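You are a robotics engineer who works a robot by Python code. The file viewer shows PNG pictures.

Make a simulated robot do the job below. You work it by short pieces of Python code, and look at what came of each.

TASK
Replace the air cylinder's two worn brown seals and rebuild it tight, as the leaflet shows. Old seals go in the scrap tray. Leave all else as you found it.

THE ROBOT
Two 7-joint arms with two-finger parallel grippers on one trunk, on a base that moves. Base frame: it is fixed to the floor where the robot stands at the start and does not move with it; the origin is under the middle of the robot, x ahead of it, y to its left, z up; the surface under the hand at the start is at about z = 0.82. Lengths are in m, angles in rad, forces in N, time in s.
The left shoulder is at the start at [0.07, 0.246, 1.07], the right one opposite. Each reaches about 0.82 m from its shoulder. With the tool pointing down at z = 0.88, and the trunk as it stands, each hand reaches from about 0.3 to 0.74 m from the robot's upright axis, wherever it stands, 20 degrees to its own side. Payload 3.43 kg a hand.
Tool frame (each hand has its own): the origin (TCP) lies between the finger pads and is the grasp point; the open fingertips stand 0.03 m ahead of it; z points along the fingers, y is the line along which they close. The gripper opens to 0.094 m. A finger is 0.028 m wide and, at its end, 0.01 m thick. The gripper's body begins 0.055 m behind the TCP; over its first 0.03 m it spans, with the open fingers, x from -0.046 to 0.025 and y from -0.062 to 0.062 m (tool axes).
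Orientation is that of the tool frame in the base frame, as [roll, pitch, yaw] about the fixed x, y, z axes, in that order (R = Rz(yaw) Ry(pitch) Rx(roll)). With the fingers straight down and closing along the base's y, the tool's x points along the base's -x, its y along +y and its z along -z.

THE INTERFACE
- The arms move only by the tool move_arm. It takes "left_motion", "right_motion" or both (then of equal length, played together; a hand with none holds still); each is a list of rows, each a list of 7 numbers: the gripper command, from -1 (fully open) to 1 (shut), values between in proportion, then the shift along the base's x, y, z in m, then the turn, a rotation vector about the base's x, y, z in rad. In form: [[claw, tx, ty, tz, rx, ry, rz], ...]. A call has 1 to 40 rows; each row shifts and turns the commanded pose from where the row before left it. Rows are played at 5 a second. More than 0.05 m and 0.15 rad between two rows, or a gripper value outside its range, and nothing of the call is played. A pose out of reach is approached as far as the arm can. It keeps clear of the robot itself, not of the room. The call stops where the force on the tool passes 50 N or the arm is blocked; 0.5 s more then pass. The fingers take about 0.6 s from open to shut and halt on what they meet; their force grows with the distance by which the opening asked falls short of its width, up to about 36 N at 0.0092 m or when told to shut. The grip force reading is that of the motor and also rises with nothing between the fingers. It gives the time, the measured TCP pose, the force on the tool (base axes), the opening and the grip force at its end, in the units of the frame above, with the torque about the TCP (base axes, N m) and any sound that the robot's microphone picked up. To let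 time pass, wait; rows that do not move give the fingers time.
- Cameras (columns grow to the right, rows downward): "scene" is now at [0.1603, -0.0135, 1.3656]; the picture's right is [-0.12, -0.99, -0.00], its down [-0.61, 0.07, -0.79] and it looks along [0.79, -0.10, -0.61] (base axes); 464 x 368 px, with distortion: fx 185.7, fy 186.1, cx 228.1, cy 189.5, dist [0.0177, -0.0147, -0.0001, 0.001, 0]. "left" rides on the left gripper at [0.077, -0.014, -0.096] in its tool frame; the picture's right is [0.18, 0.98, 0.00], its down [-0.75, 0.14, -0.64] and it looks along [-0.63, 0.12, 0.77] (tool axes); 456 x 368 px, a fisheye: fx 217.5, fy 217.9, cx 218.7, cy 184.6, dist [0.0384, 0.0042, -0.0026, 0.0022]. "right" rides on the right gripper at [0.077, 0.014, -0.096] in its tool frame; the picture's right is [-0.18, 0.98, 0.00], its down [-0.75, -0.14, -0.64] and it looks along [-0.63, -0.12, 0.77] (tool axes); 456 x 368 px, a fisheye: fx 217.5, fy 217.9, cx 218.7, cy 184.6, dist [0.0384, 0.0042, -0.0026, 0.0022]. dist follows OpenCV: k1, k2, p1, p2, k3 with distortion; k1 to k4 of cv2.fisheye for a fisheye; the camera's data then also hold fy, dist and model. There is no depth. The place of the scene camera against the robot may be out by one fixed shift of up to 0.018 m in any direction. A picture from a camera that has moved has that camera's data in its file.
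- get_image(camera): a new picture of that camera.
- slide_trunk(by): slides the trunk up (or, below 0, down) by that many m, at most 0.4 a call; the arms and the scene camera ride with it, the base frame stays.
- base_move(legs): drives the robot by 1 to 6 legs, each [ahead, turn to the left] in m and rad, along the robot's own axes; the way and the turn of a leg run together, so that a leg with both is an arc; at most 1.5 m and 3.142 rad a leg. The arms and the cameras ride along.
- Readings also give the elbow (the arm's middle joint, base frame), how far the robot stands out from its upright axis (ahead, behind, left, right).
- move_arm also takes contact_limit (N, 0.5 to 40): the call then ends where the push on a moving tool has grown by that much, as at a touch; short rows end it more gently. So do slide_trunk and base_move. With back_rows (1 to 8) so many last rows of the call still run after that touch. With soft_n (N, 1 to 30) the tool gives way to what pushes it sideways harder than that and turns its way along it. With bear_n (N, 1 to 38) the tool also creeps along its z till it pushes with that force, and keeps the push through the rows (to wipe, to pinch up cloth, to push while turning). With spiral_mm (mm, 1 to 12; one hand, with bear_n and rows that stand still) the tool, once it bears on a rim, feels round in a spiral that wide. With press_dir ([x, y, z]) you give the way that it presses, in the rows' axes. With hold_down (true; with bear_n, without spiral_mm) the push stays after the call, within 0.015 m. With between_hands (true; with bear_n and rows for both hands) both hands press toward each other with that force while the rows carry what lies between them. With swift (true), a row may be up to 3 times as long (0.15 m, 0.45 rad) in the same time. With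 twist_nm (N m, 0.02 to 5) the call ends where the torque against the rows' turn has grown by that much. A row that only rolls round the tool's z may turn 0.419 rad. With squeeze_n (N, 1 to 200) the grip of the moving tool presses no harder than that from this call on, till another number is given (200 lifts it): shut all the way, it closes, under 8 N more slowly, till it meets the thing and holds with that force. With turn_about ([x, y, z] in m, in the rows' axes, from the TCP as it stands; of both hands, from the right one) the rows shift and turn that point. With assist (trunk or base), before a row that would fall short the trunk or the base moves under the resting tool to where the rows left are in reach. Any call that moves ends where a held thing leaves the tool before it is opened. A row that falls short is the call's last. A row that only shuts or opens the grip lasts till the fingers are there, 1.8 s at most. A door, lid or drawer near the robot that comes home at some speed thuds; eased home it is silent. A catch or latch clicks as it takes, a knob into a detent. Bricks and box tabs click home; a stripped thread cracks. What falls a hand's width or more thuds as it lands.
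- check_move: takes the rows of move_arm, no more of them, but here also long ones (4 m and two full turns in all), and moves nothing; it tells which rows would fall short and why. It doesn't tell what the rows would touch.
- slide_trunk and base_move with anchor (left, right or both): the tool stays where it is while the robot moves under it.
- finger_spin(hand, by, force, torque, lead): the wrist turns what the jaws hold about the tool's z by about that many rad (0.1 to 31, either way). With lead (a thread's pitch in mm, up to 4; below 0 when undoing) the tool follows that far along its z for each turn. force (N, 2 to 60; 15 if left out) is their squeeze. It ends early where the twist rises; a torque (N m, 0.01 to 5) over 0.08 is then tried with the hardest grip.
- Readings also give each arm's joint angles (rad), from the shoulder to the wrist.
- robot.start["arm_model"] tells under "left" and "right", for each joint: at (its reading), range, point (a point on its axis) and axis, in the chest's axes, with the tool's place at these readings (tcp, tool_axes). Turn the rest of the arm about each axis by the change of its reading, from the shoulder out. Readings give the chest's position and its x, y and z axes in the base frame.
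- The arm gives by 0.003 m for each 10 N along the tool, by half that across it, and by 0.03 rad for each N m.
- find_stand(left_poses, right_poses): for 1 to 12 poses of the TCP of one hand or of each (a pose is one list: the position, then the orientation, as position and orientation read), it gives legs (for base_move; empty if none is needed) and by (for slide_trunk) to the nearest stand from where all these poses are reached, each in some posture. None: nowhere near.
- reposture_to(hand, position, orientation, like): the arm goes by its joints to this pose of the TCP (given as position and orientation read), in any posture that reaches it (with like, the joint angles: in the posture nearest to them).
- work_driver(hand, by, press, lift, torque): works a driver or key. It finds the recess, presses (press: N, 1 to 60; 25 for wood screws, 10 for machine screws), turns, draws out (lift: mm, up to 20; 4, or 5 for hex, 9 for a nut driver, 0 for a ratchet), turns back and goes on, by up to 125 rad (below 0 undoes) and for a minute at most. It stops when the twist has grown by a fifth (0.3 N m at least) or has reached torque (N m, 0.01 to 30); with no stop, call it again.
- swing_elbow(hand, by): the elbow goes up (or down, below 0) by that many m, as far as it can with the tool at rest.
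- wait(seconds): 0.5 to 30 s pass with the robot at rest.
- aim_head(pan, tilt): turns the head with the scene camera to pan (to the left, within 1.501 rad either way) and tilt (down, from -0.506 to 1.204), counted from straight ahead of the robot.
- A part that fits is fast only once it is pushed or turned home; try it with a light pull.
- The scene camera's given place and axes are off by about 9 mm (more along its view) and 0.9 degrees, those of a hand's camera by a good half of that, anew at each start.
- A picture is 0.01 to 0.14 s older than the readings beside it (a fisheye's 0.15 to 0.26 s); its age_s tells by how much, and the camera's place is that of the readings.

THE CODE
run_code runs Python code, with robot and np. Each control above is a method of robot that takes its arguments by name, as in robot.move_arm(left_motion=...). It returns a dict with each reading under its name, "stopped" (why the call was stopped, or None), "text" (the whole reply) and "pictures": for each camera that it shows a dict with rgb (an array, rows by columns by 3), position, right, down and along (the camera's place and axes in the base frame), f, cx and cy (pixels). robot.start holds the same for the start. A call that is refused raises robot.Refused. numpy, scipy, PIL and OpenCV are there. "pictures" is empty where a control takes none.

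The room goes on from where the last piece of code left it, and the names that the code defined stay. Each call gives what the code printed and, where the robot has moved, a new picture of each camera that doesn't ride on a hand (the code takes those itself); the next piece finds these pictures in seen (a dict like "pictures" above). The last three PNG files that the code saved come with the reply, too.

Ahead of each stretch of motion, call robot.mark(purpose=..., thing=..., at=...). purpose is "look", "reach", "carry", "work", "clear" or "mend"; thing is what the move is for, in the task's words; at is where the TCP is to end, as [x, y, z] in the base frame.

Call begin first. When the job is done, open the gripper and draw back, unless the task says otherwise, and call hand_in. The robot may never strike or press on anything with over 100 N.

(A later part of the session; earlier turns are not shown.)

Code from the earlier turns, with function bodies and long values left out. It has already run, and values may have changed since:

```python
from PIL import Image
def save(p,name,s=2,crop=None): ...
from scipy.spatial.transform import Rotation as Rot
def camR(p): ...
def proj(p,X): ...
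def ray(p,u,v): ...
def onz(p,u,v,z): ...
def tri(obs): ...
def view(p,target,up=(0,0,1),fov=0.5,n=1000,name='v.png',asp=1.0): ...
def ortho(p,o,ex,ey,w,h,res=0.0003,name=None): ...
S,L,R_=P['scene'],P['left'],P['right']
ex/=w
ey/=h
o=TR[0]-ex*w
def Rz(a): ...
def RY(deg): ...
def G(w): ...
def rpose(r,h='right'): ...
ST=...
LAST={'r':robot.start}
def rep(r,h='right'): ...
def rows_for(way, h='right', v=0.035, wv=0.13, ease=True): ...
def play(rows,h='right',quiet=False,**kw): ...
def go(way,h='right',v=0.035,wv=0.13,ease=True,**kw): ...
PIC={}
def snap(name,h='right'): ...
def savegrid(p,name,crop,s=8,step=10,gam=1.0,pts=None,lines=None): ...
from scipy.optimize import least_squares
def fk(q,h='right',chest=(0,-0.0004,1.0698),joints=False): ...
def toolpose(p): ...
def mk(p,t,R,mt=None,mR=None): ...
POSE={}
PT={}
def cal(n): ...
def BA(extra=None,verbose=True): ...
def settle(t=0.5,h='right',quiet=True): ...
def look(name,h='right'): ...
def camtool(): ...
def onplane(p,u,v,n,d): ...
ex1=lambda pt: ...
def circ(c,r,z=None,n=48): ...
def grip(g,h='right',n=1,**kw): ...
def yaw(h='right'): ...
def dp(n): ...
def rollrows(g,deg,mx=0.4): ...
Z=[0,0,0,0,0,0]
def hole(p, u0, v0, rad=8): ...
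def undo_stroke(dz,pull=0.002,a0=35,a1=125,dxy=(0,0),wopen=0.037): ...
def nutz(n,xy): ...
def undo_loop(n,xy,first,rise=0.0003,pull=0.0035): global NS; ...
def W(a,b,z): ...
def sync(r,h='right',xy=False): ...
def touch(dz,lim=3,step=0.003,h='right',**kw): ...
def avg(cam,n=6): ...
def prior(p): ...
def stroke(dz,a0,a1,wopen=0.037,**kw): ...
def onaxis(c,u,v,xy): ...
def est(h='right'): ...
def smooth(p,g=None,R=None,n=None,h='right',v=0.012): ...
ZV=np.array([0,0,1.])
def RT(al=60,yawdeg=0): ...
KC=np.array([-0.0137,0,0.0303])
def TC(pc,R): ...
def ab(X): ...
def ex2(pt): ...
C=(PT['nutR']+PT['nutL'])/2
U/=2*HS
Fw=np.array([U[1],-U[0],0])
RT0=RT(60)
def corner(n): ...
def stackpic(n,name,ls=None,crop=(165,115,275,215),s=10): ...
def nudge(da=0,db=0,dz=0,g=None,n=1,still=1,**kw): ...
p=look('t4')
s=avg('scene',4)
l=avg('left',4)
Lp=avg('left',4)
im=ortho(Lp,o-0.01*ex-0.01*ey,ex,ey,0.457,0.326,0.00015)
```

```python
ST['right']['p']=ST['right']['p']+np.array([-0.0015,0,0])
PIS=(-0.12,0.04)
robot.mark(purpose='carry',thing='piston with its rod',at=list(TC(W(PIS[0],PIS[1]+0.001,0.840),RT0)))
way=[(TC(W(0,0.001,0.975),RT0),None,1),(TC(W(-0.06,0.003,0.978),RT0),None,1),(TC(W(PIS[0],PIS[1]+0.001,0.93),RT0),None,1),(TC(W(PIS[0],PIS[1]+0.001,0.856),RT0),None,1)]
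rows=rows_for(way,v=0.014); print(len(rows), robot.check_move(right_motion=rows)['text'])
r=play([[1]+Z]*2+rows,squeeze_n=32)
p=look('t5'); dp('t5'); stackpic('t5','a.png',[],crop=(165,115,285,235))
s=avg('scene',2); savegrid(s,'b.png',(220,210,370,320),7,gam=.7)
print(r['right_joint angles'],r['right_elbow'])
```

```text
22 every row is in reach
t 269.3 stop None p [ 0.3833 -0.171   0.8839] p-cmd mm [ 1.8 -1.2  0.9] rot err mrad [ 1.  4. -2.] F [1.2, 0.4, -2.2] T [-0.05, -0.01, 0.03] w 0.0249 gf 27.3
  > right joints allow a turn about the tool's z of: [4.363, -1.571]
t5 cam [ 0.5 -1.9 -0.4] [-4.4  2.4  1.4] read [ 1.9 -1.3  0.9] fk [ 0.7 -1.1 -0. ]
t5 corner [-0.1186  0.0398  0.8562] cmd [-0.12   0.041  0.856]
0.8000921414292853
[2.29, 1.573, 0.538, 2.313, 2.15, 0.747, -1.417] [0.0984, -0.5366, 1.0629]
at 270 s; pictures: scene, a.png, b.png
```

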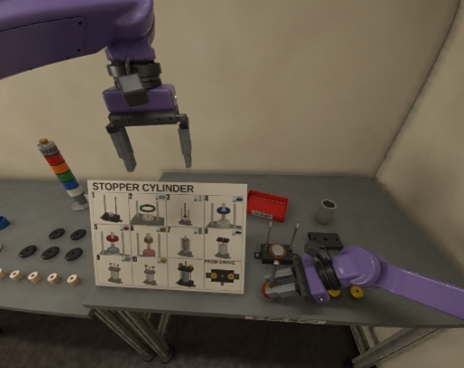

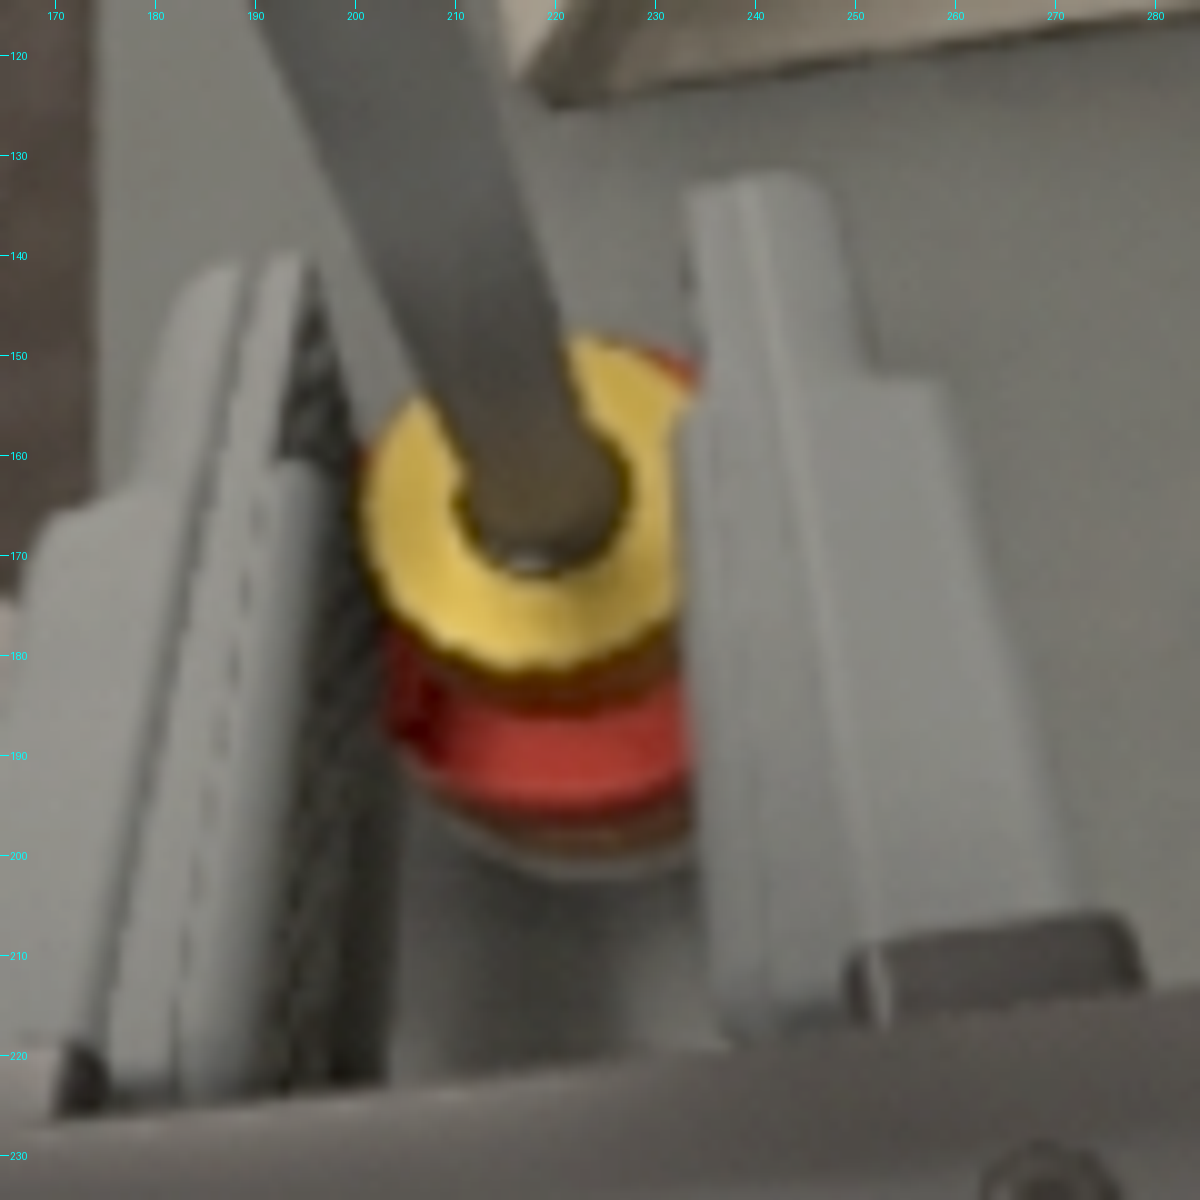

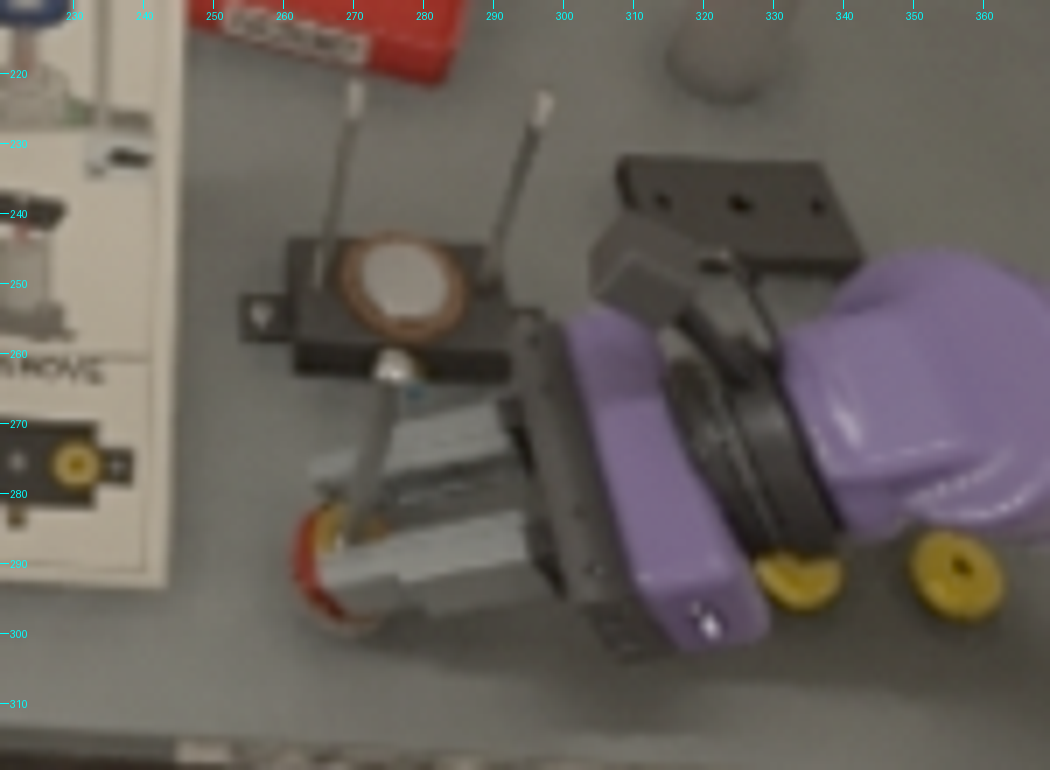

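```python
r=touch(-0.024,3.5,step=0.002)
p=look('t6'); dp('t6'); print(corner('t6'))
c6=cal('t6'); zc=corner('t6')[2]
nt=onz(c6,218.2,164.4,zc+0.010); print('nut top centre',nt,ab(nt))
save(p,'b.png',2)
robot.mark(purpose='reach',thing='top of the piston rod',at=[float(nt[0]),float(nt[1]),0.975])
way=[(np.array([0.44,-0.04,1.17]),RY(5),G(0.06)),(np.array([nt[0],nt[1]+0.01,1.07]),RY(10),G(0.04))]
rows=rows_for(way,'left'); print(robot.check_move(left_motion=rows)['text'])
r=play(rows,'left'); print(r['left_joint angles'],r['left_elbow'])
p=look('l1','left'); save(p,'a.png',2.5)
```

```text
t 272.0 stop stopped in row 8 (right hand): the force on the tool changed by as much as was asked; the commanded pose now lies on the row's line, as far along as the tool got p [ 0.3832 -0.1699  0.871 ] p-cmd mm [ 1.7 -0.1  0. ] rot err mrad [-3.  6. -0.] F [0.4, 0.1, -2.3] T [-0.04, -0.02, 0.0] w 0.0249 gf 27.6
  > right joints allow a turn about the tool's z of: [4.887, -1.396]
  > stopped in row 8 (right hand): the force on the tool changed by as much as was asked; the commanded pose now lies on the row's line, as far along as the tool got
t6 cam [ 1.1 -0.4  1.6] [-2.2  3.5  2.5] read [1.7 0.1 0.3] fk [ 0.8  0.1 -0.1]
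[-0.1188  0.0413  0.8446]
nut top centre [ 0.38560575 -0.15168366  0.8546    ] [-0.1193  0.0402  0.8546]
every row is in reach
t 275.4 stop None p [ 0.3854 -0.1429  1.0713] p-cmd mm [-0.2 -1.2  1.3] rot err mrad [ 5.  2. -3.] F [-0.1, 0.3, -0.6] T [0.01, -0.01, -0.02] w 0.0402 gf 0.1
  > left joints allow a turn about the tool's z of: [5.934, -0.175]
[2.592, -0.25, 1.052, 1.279, 0.138, -1.663, 1.777] [0.2269, 0.1505, 1.2958]
at 276 s; pictures: scene, b.png, a.png
```

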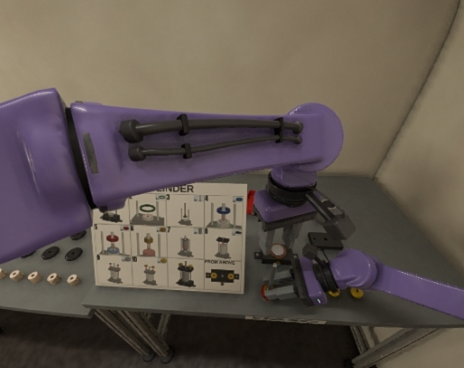

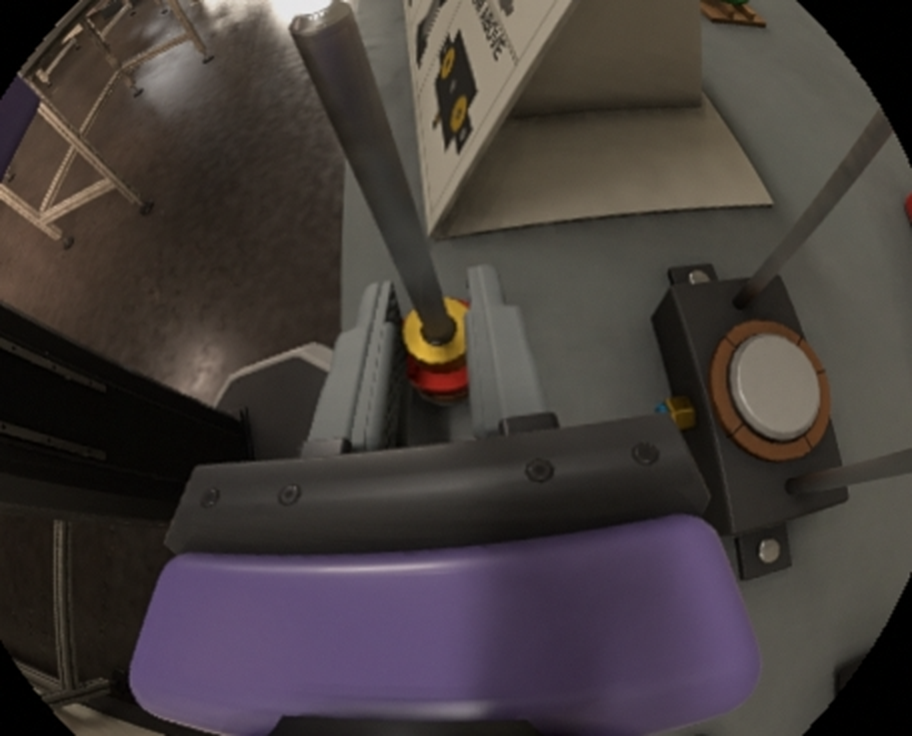

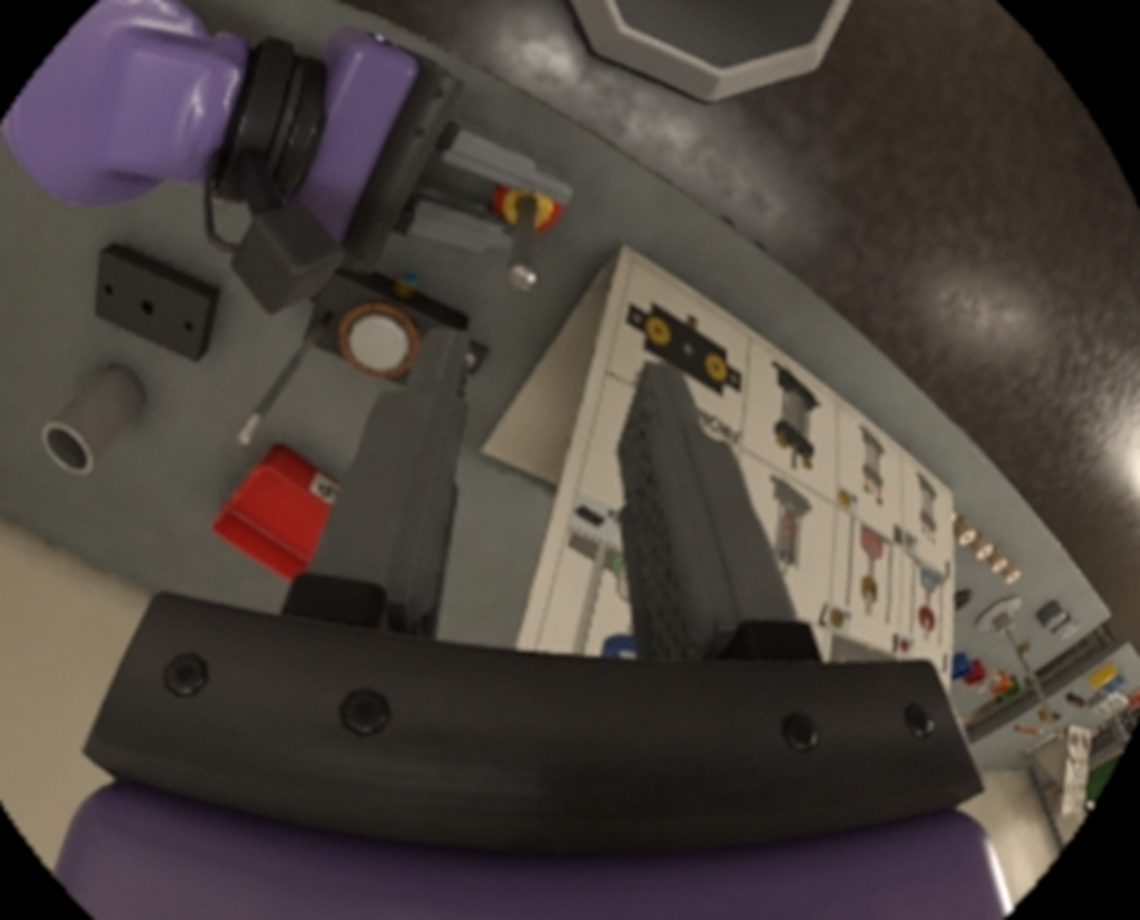

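```python
savegrid(PIC['l1'],'a.png',(85,70,275,200),7,gam=.7)
savegrid(PIC['l1'],'b.png',(25,225,405,325),5,gam=.5)
savegrid(PIC['t6'],'c.png',(130,0,240,190),7,gam=.7,lines=[proj(c6,[[nt[0],nt[1],z] for z in np.arange(0.855,0.9695,0.005)]),proj(c6,circ(nt,0.005,0.966))])
```

```text
at 276 s; pictures: a.png, b.png, c.png
```

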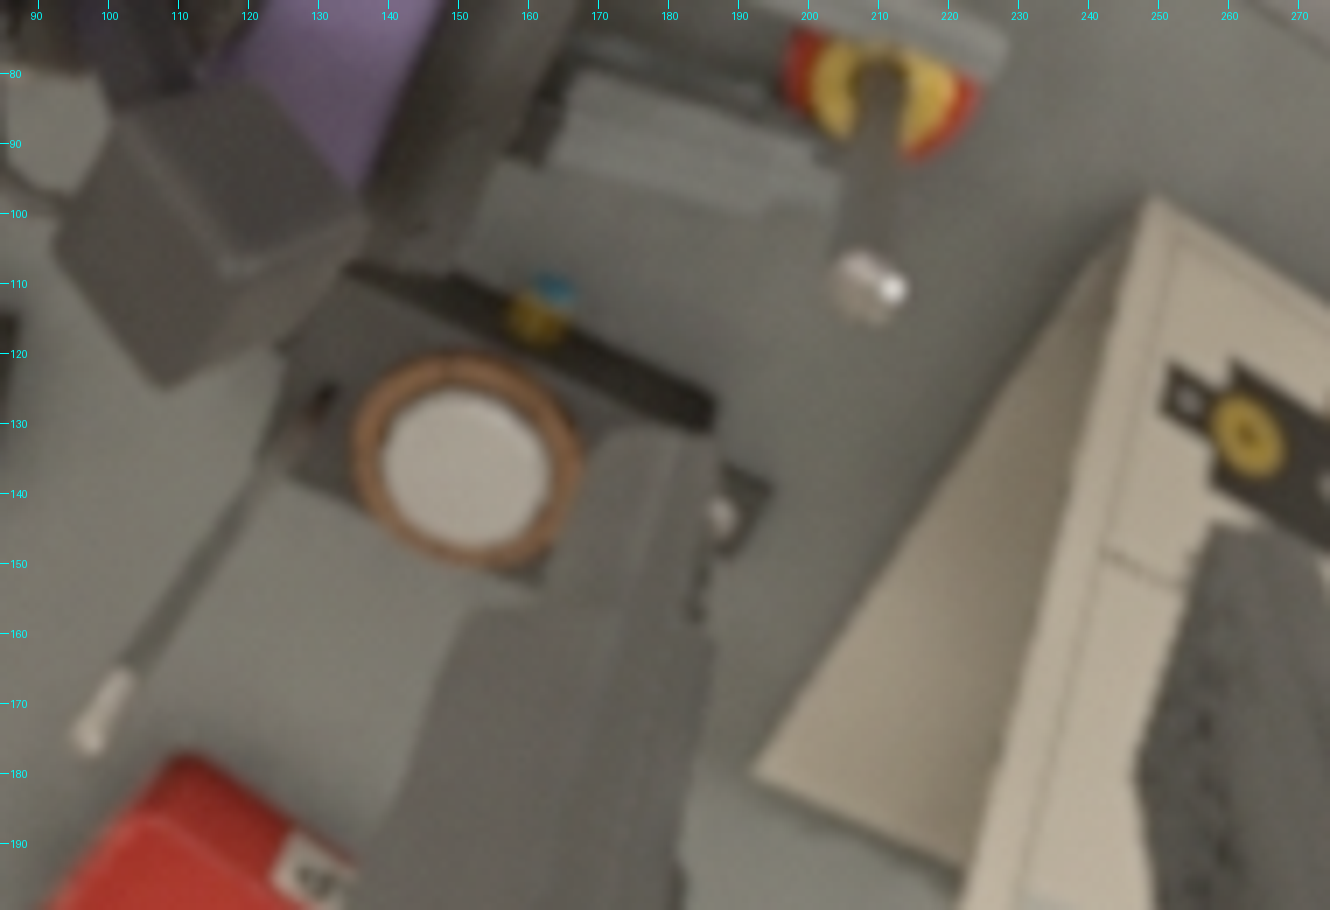

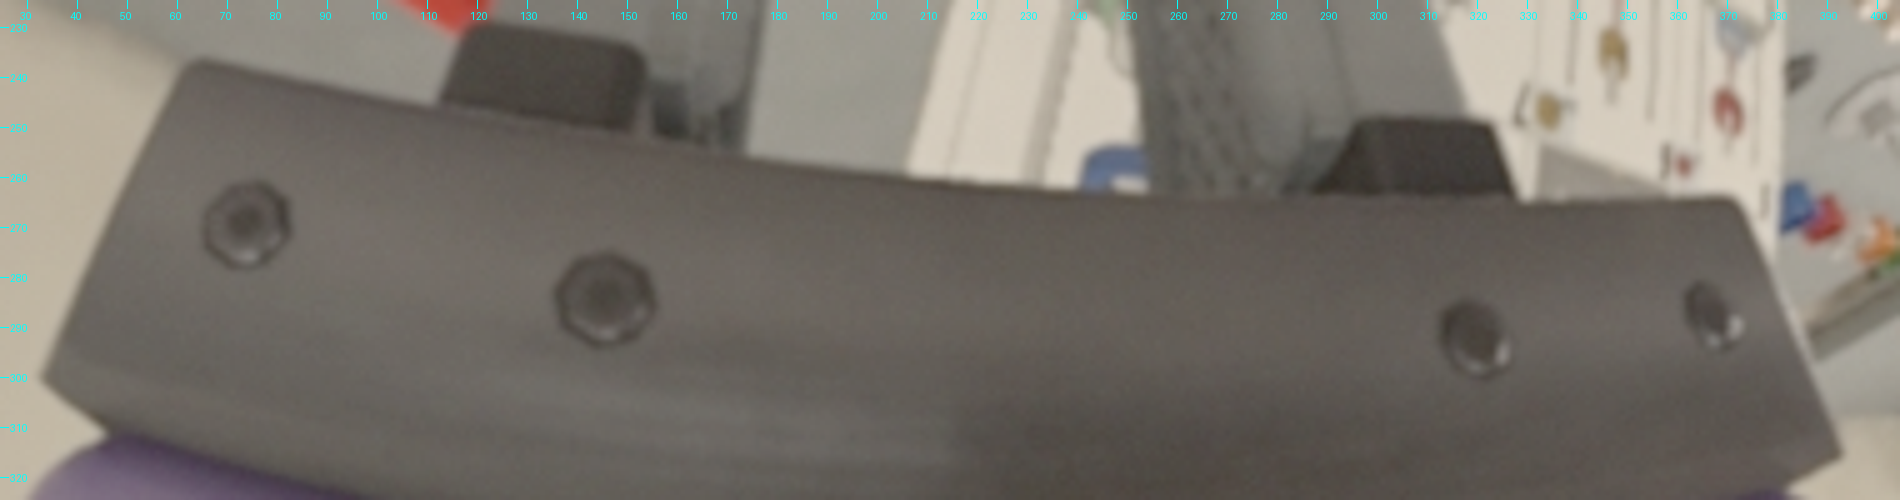

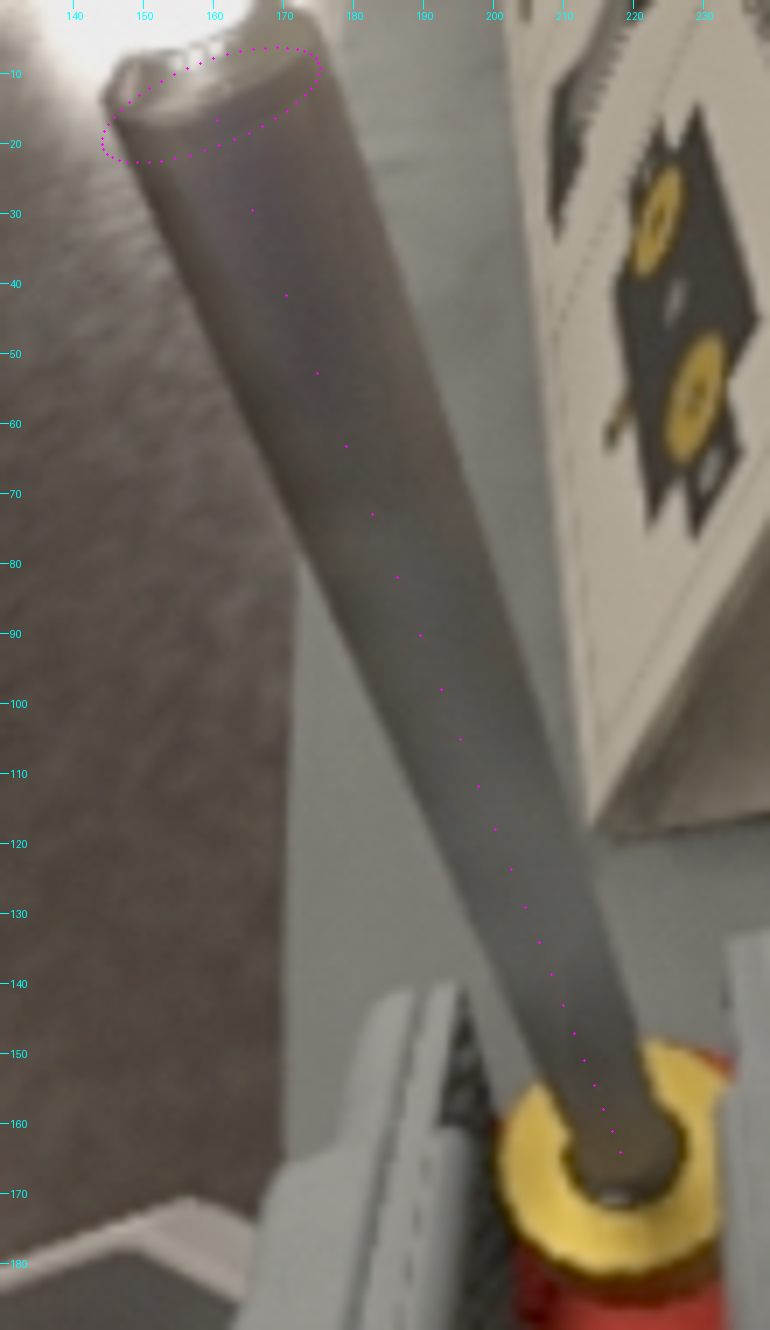

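```python
tnL=np.array([0.0768,-0.0143,-0.0955])
L0=dict(L); L0['read']=rpose(robot.start,'left'); L0['q']=robot.start['left_joint angles']; PIC['l0']=L0
RnL=Rot.from_matrix([fk(PIC[n]['q'],'left')[1].T@camR(PIC[n]) for n in ['l0','l1']]+[PIC[n]['read'][1].T@camR(PIC[n]) for n in ['l0','l1']]).mean().as_matrix()
def priorL(p):
    R=Rot.from_matrix(camR(p)).as_matrix()@RnL.T; t=p['position']-R@tnL; t2,R2=fk(p['q'],'left')
    return (t+t2+p['read'][0])/3, Rot.from_matrix([R,p['read'][1],R2]).mean([0.45,0.25,0.3]).as_matrix()
for n in ['l0','l1']:
    p=PIC[n]; R=Rot.from_matrix(camR(p)).as_matrix()@RnL.T; print(np.round(p['position']-R@tnL,4),p['read'][0],np.round(fk(p['q'],'left')[0],4))
ZSP=0.8587
LW={'l1':[(W(0,0,ZSP),(151.2,136.6)),(PT['nutR'],(97.3,175.8)),(PT['lfF'],(249.3,97.2)),(PT['lfB'],(191.5,179.7)),(nt,(210,83)),(np.array([nt[0],nt[1],0.9685]),(208.3,110.5))],
'l0':[(PT['nutR'],(30.2,67.3)),(PT['nutL'],(63.3,74)),(PT['rod'],(36.2,75)),(PT['lfF'],(149.7,9.1))]}
LT=[((0.0243,-0.0394,-0.0632),(73.7,269)),((0.0243,0.0394,-0.0632),(367,287.2)),((0.0243,-0.0216,-0.0631),(145.5,284)),((0.0243,0.0216,-0.0631),(319,292)),((0.0236,-0.0467,-0.0732),(33,300)),((0.0236,0.0467,-0.0732),(392.8,315.3)),
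((0.0137,-0.0208,0.0303),(186.5,131.5)),((0.0137,0.0208,0.0303),(257.8,144)),((-0.0136,0.0208,0.0303),(246.5,180))]
ML={}
def fitL():
    def res(x,show=False):
        mt=tnL+x[:3]; mR=Rot.from_rotvec(x[3:6]).as_matrix()@RnL; r=[x[:3]/0.005,x[3:6]/0.008]
        for i,n in enumerate(LW):
            t,R=priorL(PIC[n]); d=x[6+6*i:12+6*i]; r+=[d[:3]/0.0006,d[3:]/0.0015]
            c=mk(PIC[n],t+d[:3],Rot.from_rotvec(d[3:]).as_matrix()@R,mt,mR)
            e=proj(c,[a for a,b in LW[n]])-[b for a,b in LW[n]]; r.append(e.ravel()/0.5)
            if show: print(n,np.round(e,1).tolist(),np.round(d*1e3,1))
        c=mk(PIC['l1'],np.zeros(3),np.eye(3),mt,mR); e=proj(c,[a for a,b in LT])-[b for a,b in LT]; r.append((e/np.array([2,2,2,2,2,2,.7,.7,.7])[:,None]).ravel())
        if show: print(np.round(e,1).tolist())
        return np.concatenate(r)
    s=least_squares(res,np.zeros(6+6*len(LW)),x_scale=0.001); res(s.x,True); print(np.round(s.x[:6]*1e3,1))
    ML['t']=tnL+s.x[:3]; ML['R']=Rot.from_rotvec(s.x[3:6]).as_matrix()@RnL
fitL()
def calL(n): return mk(PIC[n],*priorL(PIC[n]),ML['t'],ML['R'])
print(onz(calL('l1'),208.3,110.5,0.9685),nt)
```

```text
[0.4949 0.068  1.2116] [0.4946 0.0671 1.2098] [0.4946 0.0678 1.2094]
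[ 0.3856 -0.1432  1.0721] [ 0.3855 -0.143   1.0712] [ 0.3856 -0.1429  1.0711]
l1 [[-0.7, 0.8], [-0.9, 0.3], [0.2, 0.3], [0.4, -0.2], [1.2, -1.1], [0.2, 0.2]] [-0.3  0.3  1.   0.3  0.1 -0.3]
l0 [[0.1, 0.2], [0.0, 0.2], [-0.5, -0.0], [0.3, -0.4]] [ 0.  -0.1  0.3 -0.5  0.2  0.2]
[[-0.4, -0.6], [-0.4, 0.0], [-0.3, -1.0], [0.2, -0.6], [0.2, -0.6], [-1.1, -0.3], [1.2, 1.0], [-0.4, -0.1], [-0.6, -0.8]]
[-5.5  0.6 12.7 -3.9  1.8  3.5]
[ 0.38542671 -0.15228979  0.9685    ] [ 0.38560575 -0.15168366  0.8546    ]
at 276 s; pictures: none, as the robot has not moved
```

```python
ROD=np.array([0.3855,-0.152])
rows=smooth([ROD[0],ROD[1],0.9805],G(0.022),RY(5),n=12,h='left'); print(robot.check_move(left_motion=rows)['text'])
r=play(rows,'left')
p=look('l2','left'); cl=calL('l2'); print(priorL(p)[0])
savegrid(p,'a.png',(160,110,280,230),9,gam=.7,lines=[proj(cl,circ(ROD,0.005,0.9675))],pts=proj(cl,[[*priorL(p)[0][:2],0.97]]))
s=avg('scene',2); savegrid(s,'b.png',(230,170,380,320),7,gam=.7)
p=snap('t7'); save(p,'c.png',2)
```

```text
every row is in reach
t 278.8 stop None p [ 0.3853 -0.1515  0.9802] p-cmd mm [-0.2  0.5 -0.3] rot err mrad [3. 2. 1.] F [-0.2, 0.6, -0.6] T [-0.01, -0.02, 0.01] w 0.0222 gf 0.1
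  > left joints allow a turn about the tool's z of: [5.76, 0.0]
[ 0.3860795  -0.15157348  0.98086688]
0.8023820121189406
at 279 s; pictures: scene, a.png, b.png, c.png
```

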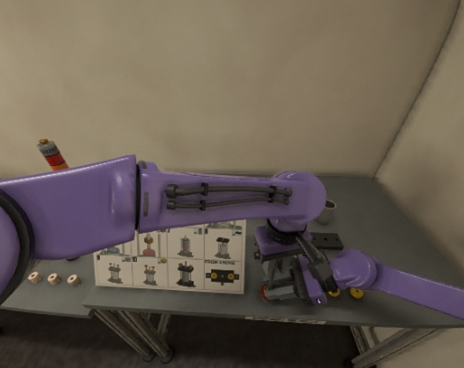

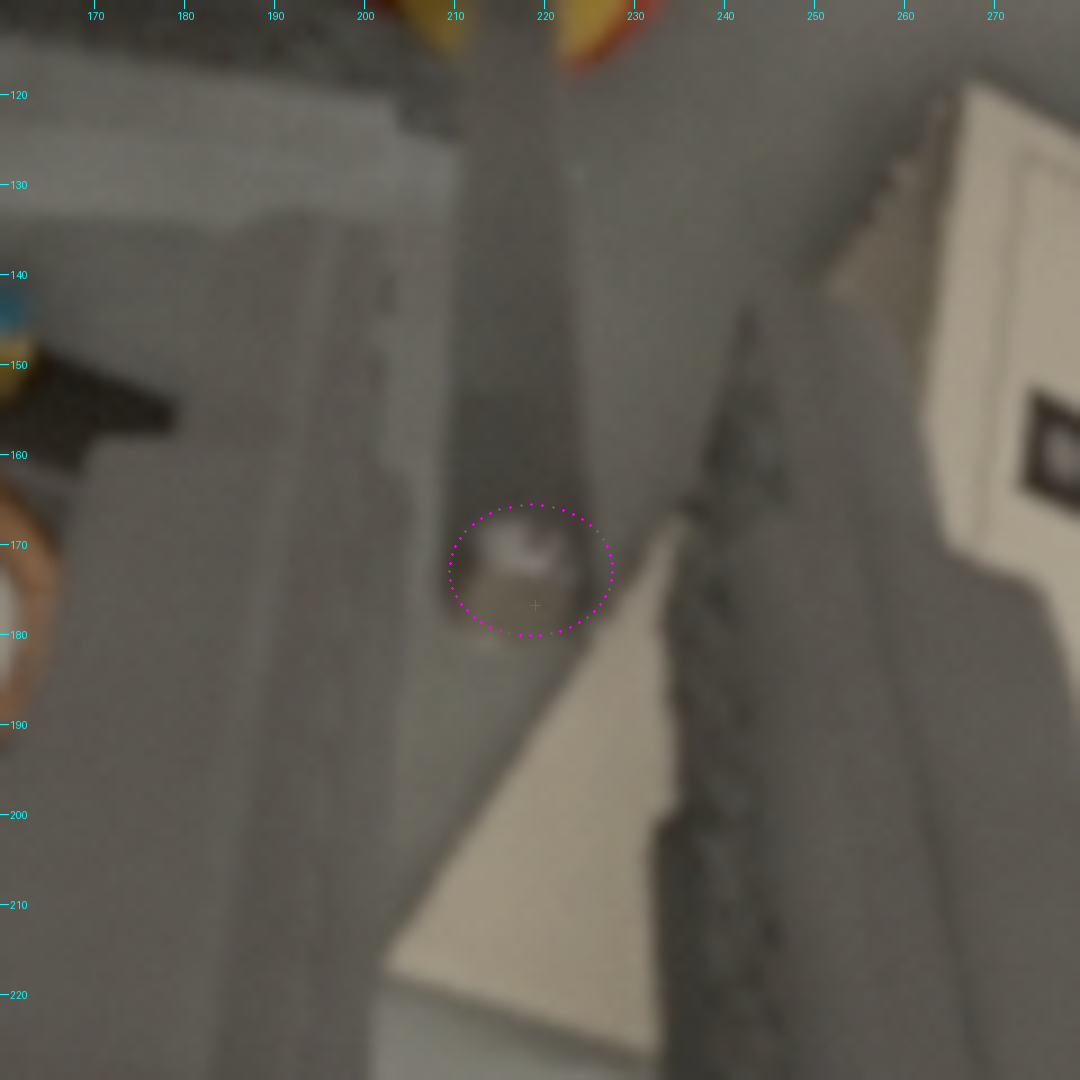

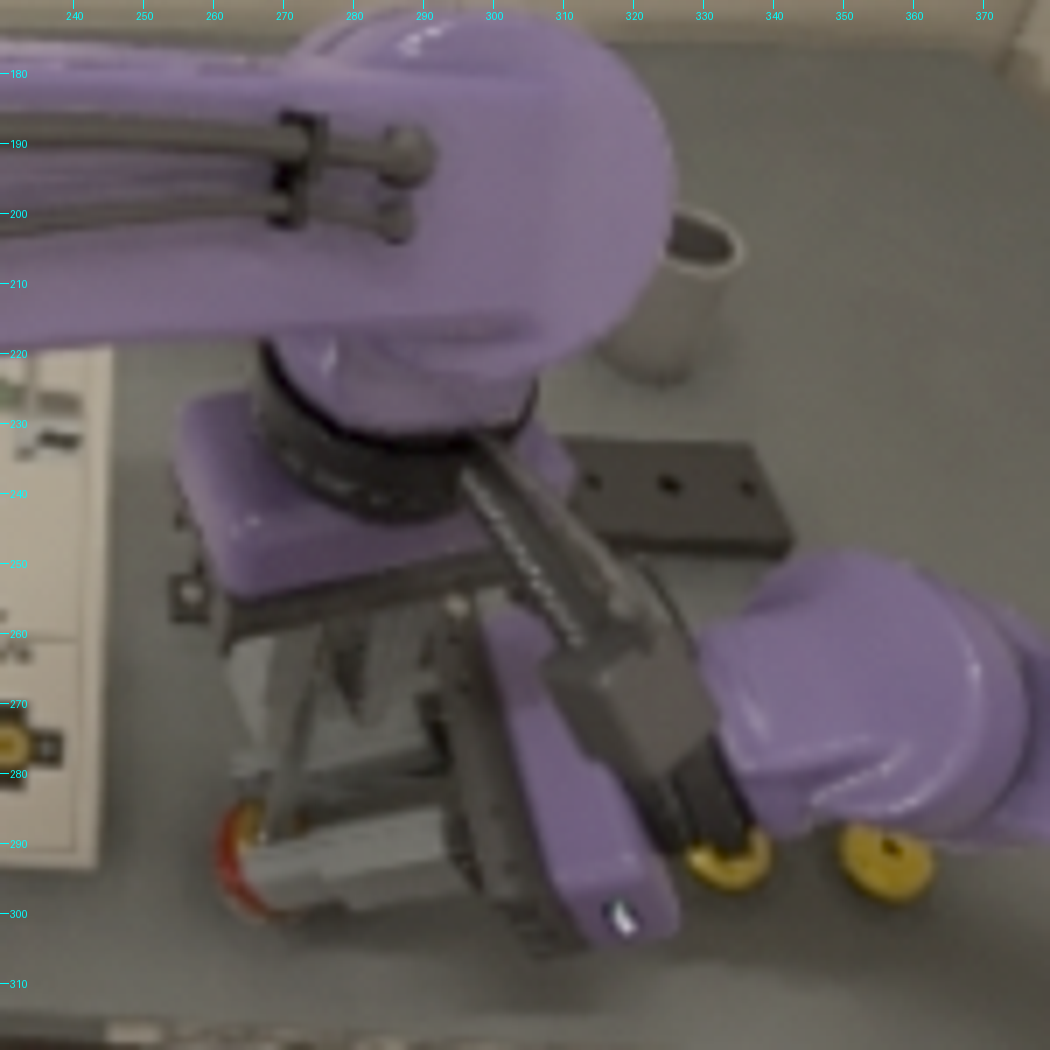

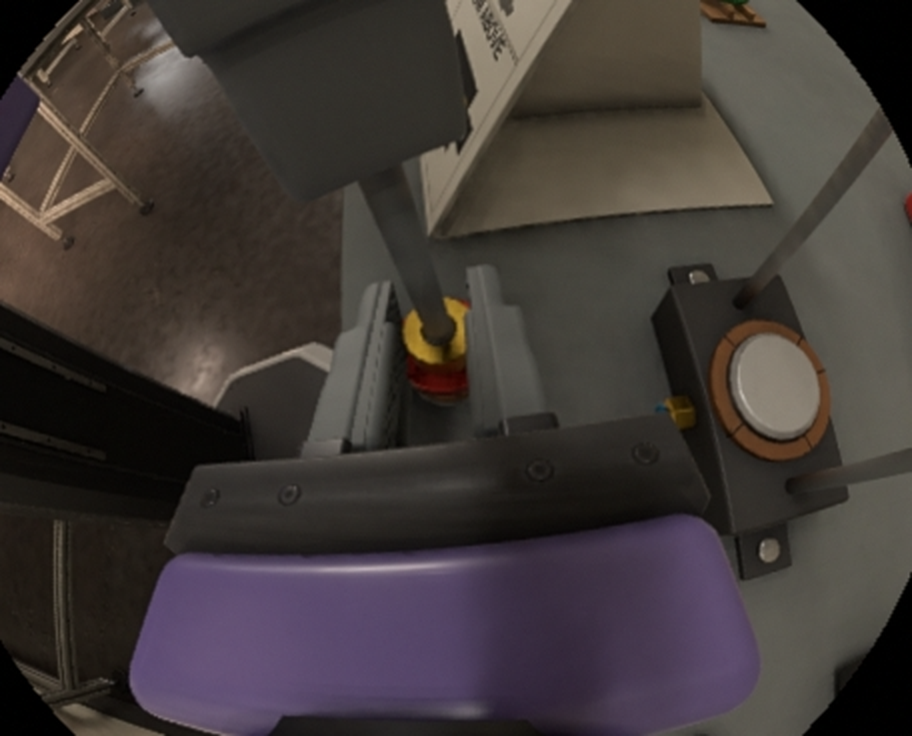

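```python
def both(r): print(r['time'],r['stopped'],'L',r['left_position'],r['left_wrist_force'],r['left_wrist_torque'],r['left_gripper_width'],'| R',r['right_position'],r['right_wrist_force'],r['right_wrist_torque'],r['right_gripper_width'], [l for l in r['text'].split('\n') if 'sound' in l or 'hear' in l])
g=ST['left']['g']
r=play([[g,0.0002,-0.0008,0,0,0,0],[g]+Z,[1]+Z,[1]+Z,[1]+Z],'left',quiet=True); both(r)
robot.mark(purpose='work',thing='piston rod, to undo the piston nut',at=[float(ROD[0]),float(ROD[1]),0.9805])
r=play([[1,0,0,0,0,0,-0.05]]*3+[[1]+Z]*3,'left',quiet=True); both(r)
p=snap('u0'); savegrid(p,'a.png',(185,135,255,215),12,gam=.7)
rows=rollrows(1,-160-yaw('left'),0.3); print(robot.check_move(left_motion=rows)['text'])
r=play(rows+[[1]+Z]*3,'left',quiet=True); both(r); print(r['left_joint angles'],r['left_elbow'])
p=snap('u1'); savegrid(p,'b.png',(185,135,255,215),12,gam=.7)
```

```text
280.6 None L [0.3852, -0.1529, 0.981] [-0.4, -0.8, 0.7] [-0.02, 0.04, -0.02] 0.0093 | R [0.3832, -0.1697, 0.8712] [0.1, -0.2, -2.4] [-0.05, 0.03, 0.01] 0.0249 []
281.9 None L [0.3855, -0.1529, 0.9809] [-1.4, 0.0, -0.3] [0.04, 0.02, 0.1] 0.0093 | R [0.3834, -0.1698, 0.8711] [0.3, 0.4, -2.7] [-0.06, 0.05, -0.12] 0.0249 []
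every row is in reach
284.6 None L [0.3854, -0.153, 0.9808] [0.5, 0.2, 0.4] [0.04, -0.07, 0.04] 0.0093 | R [0.3829, -0.1696, 0.8726] [0.5, -0.2, -0.1] [0.0, -0.05, -0.05] 0.0249 []
[1.803, -0.131, 1.635, 1.389, -0.681, -2.018, -0.581] [0.3454, 0.1809, 1.1378]
at 285 s; pictures: scene, a.png, b.png
```

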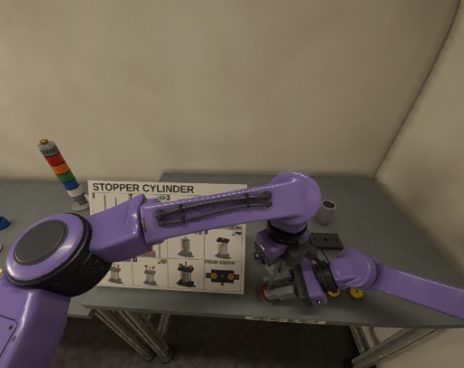

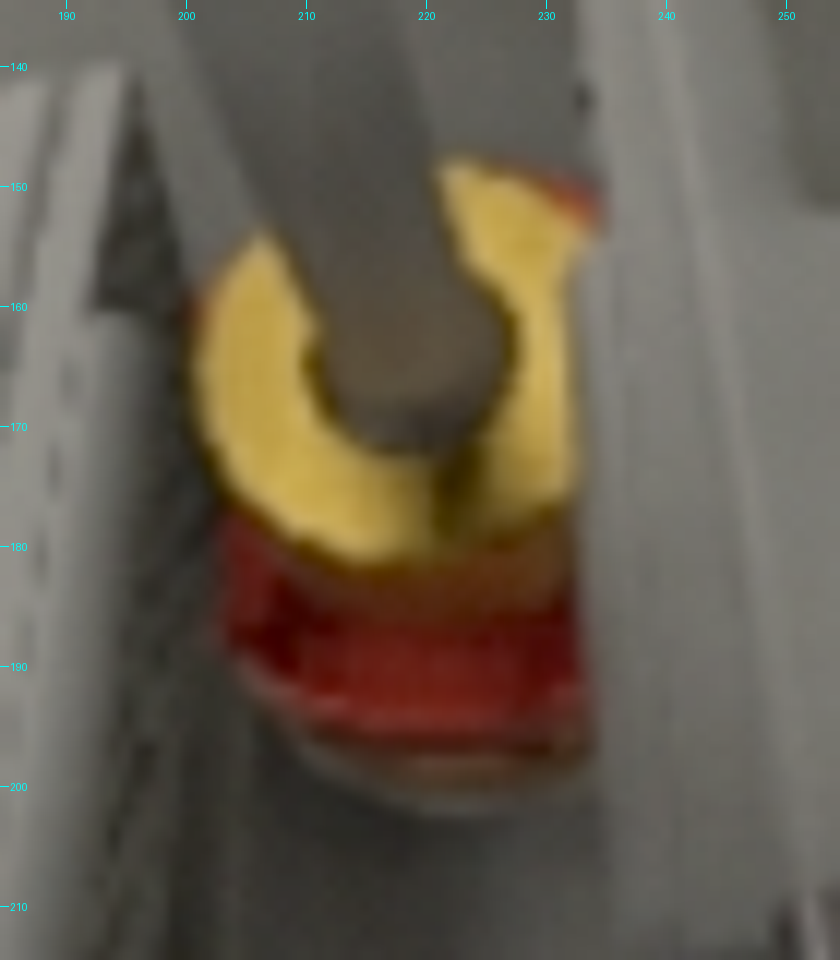

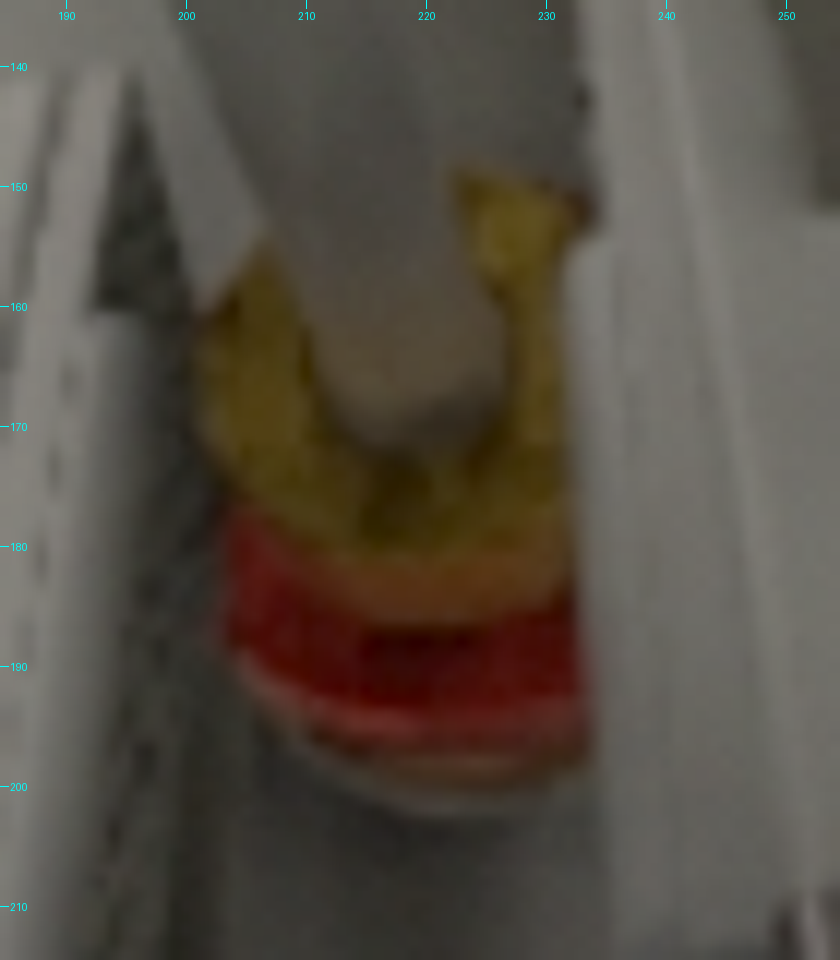

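```python
def play2(lrows,rrows,**kw):
    r=robot.move_arm(left_motion=lrows,right_motion=rrows,**kw)
    for h,rows in (('left',lrows),('right',rrows)):
        s=ST[h]
        for w in rows:
            s['p']=s['p']+np.array(w[1:4]); s['R']=Rot.from_rotvec(w[4:7]).as_matrix()@s['R']; s['g']=w[0]
    LAST['r']=r; return r
def rodstroke(a0,a1,wopen=0.018,**kw):
    g=G(wopen)
    return play([[g]+Z]+rollrows(g,a0-yaw('left'))+[[g]+Z]*2+[[1]+Z]+rollrows(1,a1-a0)+[[1]+Z]*2,'left',quiet=True,**kw)
NT=165
for i in range(3):
    r=nudge(dz=0.0007,still=0,quiet=True)
    r=rodstroke(-10,-160); NT+=150; both(r); print(NT,r['left_elbow'],round(ST['right']['p'][2],4))
    if r['stopped']: break
p=look('u2'); savegrid(p,'b.png',(185,135,255,215),12,gam=.7)
p=snap('l3','left'); savegrid(p,'a.png',(160,70,280,200),8,gam=.7)
```

```text
290.3 None L [0.3855, -0.1529, 0.981] [-0.6, 0.9, -2.4] [0.06, 0.05, -0.02] 0.0093 | R [0.3836, -0.1695, 0.8726] [1.2, 0.0, 4.4] [0.01, -0.02, 0.0] 0.0249 []
315 [0.3454, 0.1809, 1.1378] 0.8717
296.2 None L [0.3846, -0.1524, 0.9811] [1.7, -1.0, 3.2] [0.05, -0.1, -0.02] 0.0088 | R [0.3838, -0.1689, 0.8725] [0.4, 0.3, 3.2] [-0.05, -0.09, -0.03] 0.0249 []
465 [0.3405, 0.1766, 1.1376] 0.8724
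301.7 None L [0.3849, -0.1522, 0.9807] [2.8, 1.3, 2.4] [0.11, -0.03, 0.06] 0.0092 | R [0.3821, -0.1693, 0.8737] [-2.3, 0.0, 3.2] [0.09, -0.09, -0.01] 0.0249 []
615 [0.3446, 0.1779, 1.1394] 0.8731
at 302 s; pictures: scene, b.png, a.png
```

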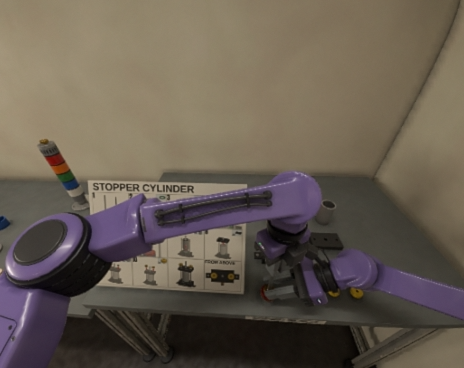

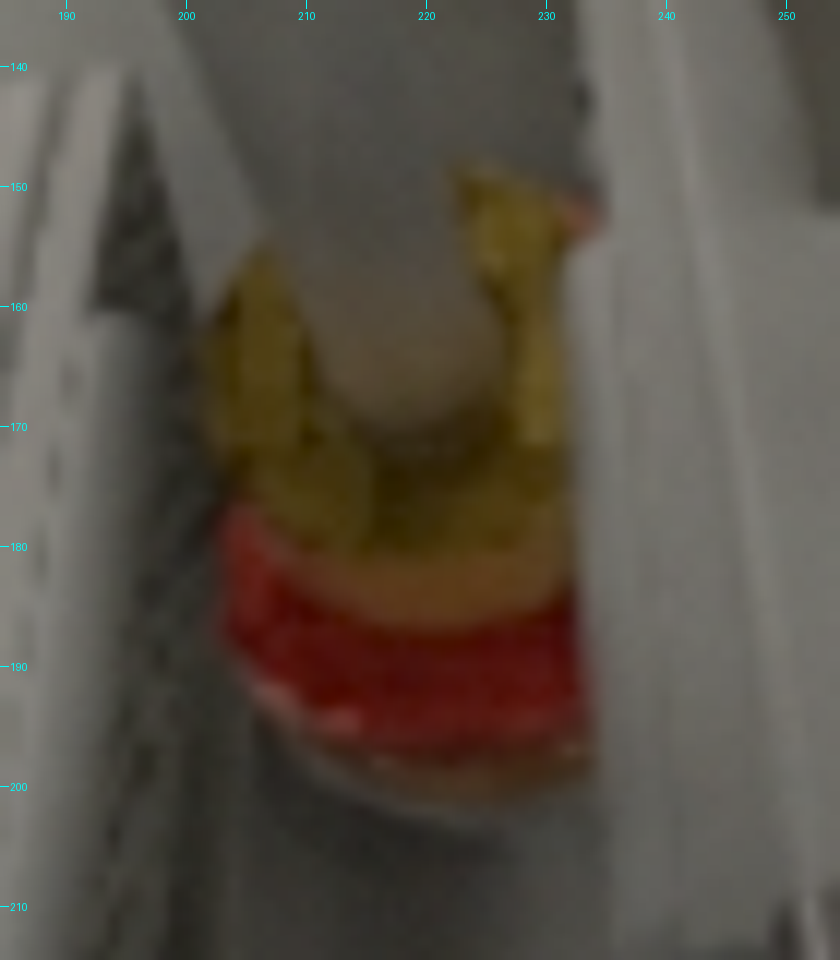

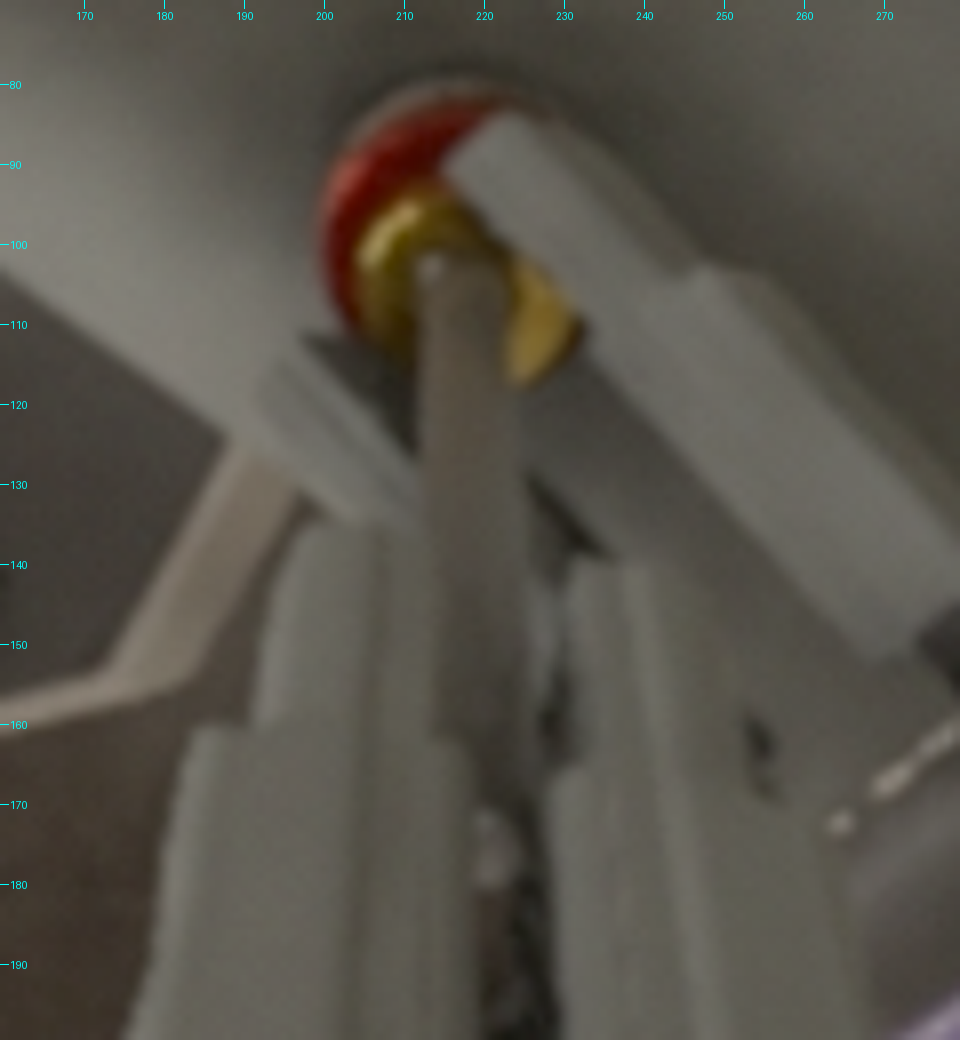

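```python
def rodstroke2(dz0,pull,a0=-10,a1=-160):
    g=G(0.018); back=rollrows(g,a0-yaw('left')); fw=rollrows(1,a1-a0)
    Lr=[[g]+Z]+back+[[g]+Z]*2+[[1]+Z]+fw+[[1]+Z]*4
    Rr=[[1]+Z for _ in Lr]; Rr[0]=[1,0,0,dz0,0,0,0]; Rr[-4]=[1,0,0,pull,0,0,0]
    return play2(Lr,Rr)
for i in range(5):
    r=rodstroke2(0.0012 if i==0 else -0.0034,0.004); NT+=150; both(r); print(NT,round(ST['right']['p'][2],4))
    if r['stopped'] or r['right_wrist_force'][2]>-1.8: break
p=look('u2'); savegrid(p,'b.png',(185,135,255,215),12,gam=.7)
```

```text
307.0 None L [0.3871, -0.1533, 0.9812] [-1.6, 0.9, 5.5] [0.13, 0.07, 0.07] 0.0091 | R [0.3823, -0.1695, 0.8766] [1.6, -1.2, -7.9] [-0.09, 0.15, -0.08] 0.0249 []
765 0.8783
311.9 None L [0.3853, -0.1521, 0.9818] [-4.6, -1.3, 4.0] [-0.13, 0.26, 0.01] 0.0091 | R [0.3817, -0.1706, 0.8767] [5.1, 1.2, -5.6] [-0.07, 0.27, -0.13] 0.0249 []
915 0.8789
317.0 None L [0.3853, -0.1528, 0.9815] [-4.4, -0.8, 2.2] [-0.06, 0.25, 0.01] 0.0089 | R [0.3801, -0.1708, 0.8795] [5.4, 1.2, -6.1] [-0.05, 0.33, -0.09] 0.0249 []
1065 0.8795
322.0 None L [0.3853, -0.1521, 0.9815] [0.7, 0.1, 1.3] [0.06, 0.02, -0.01] 0.0089 | R [0.3803, -0.1697, 0.8808] [-0.1, 0.4, -0.3] [-0.02, 0.02, 0.01] 0.0249 []
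1215 0.8801
at 323 s; pictures: scene, b.png
```

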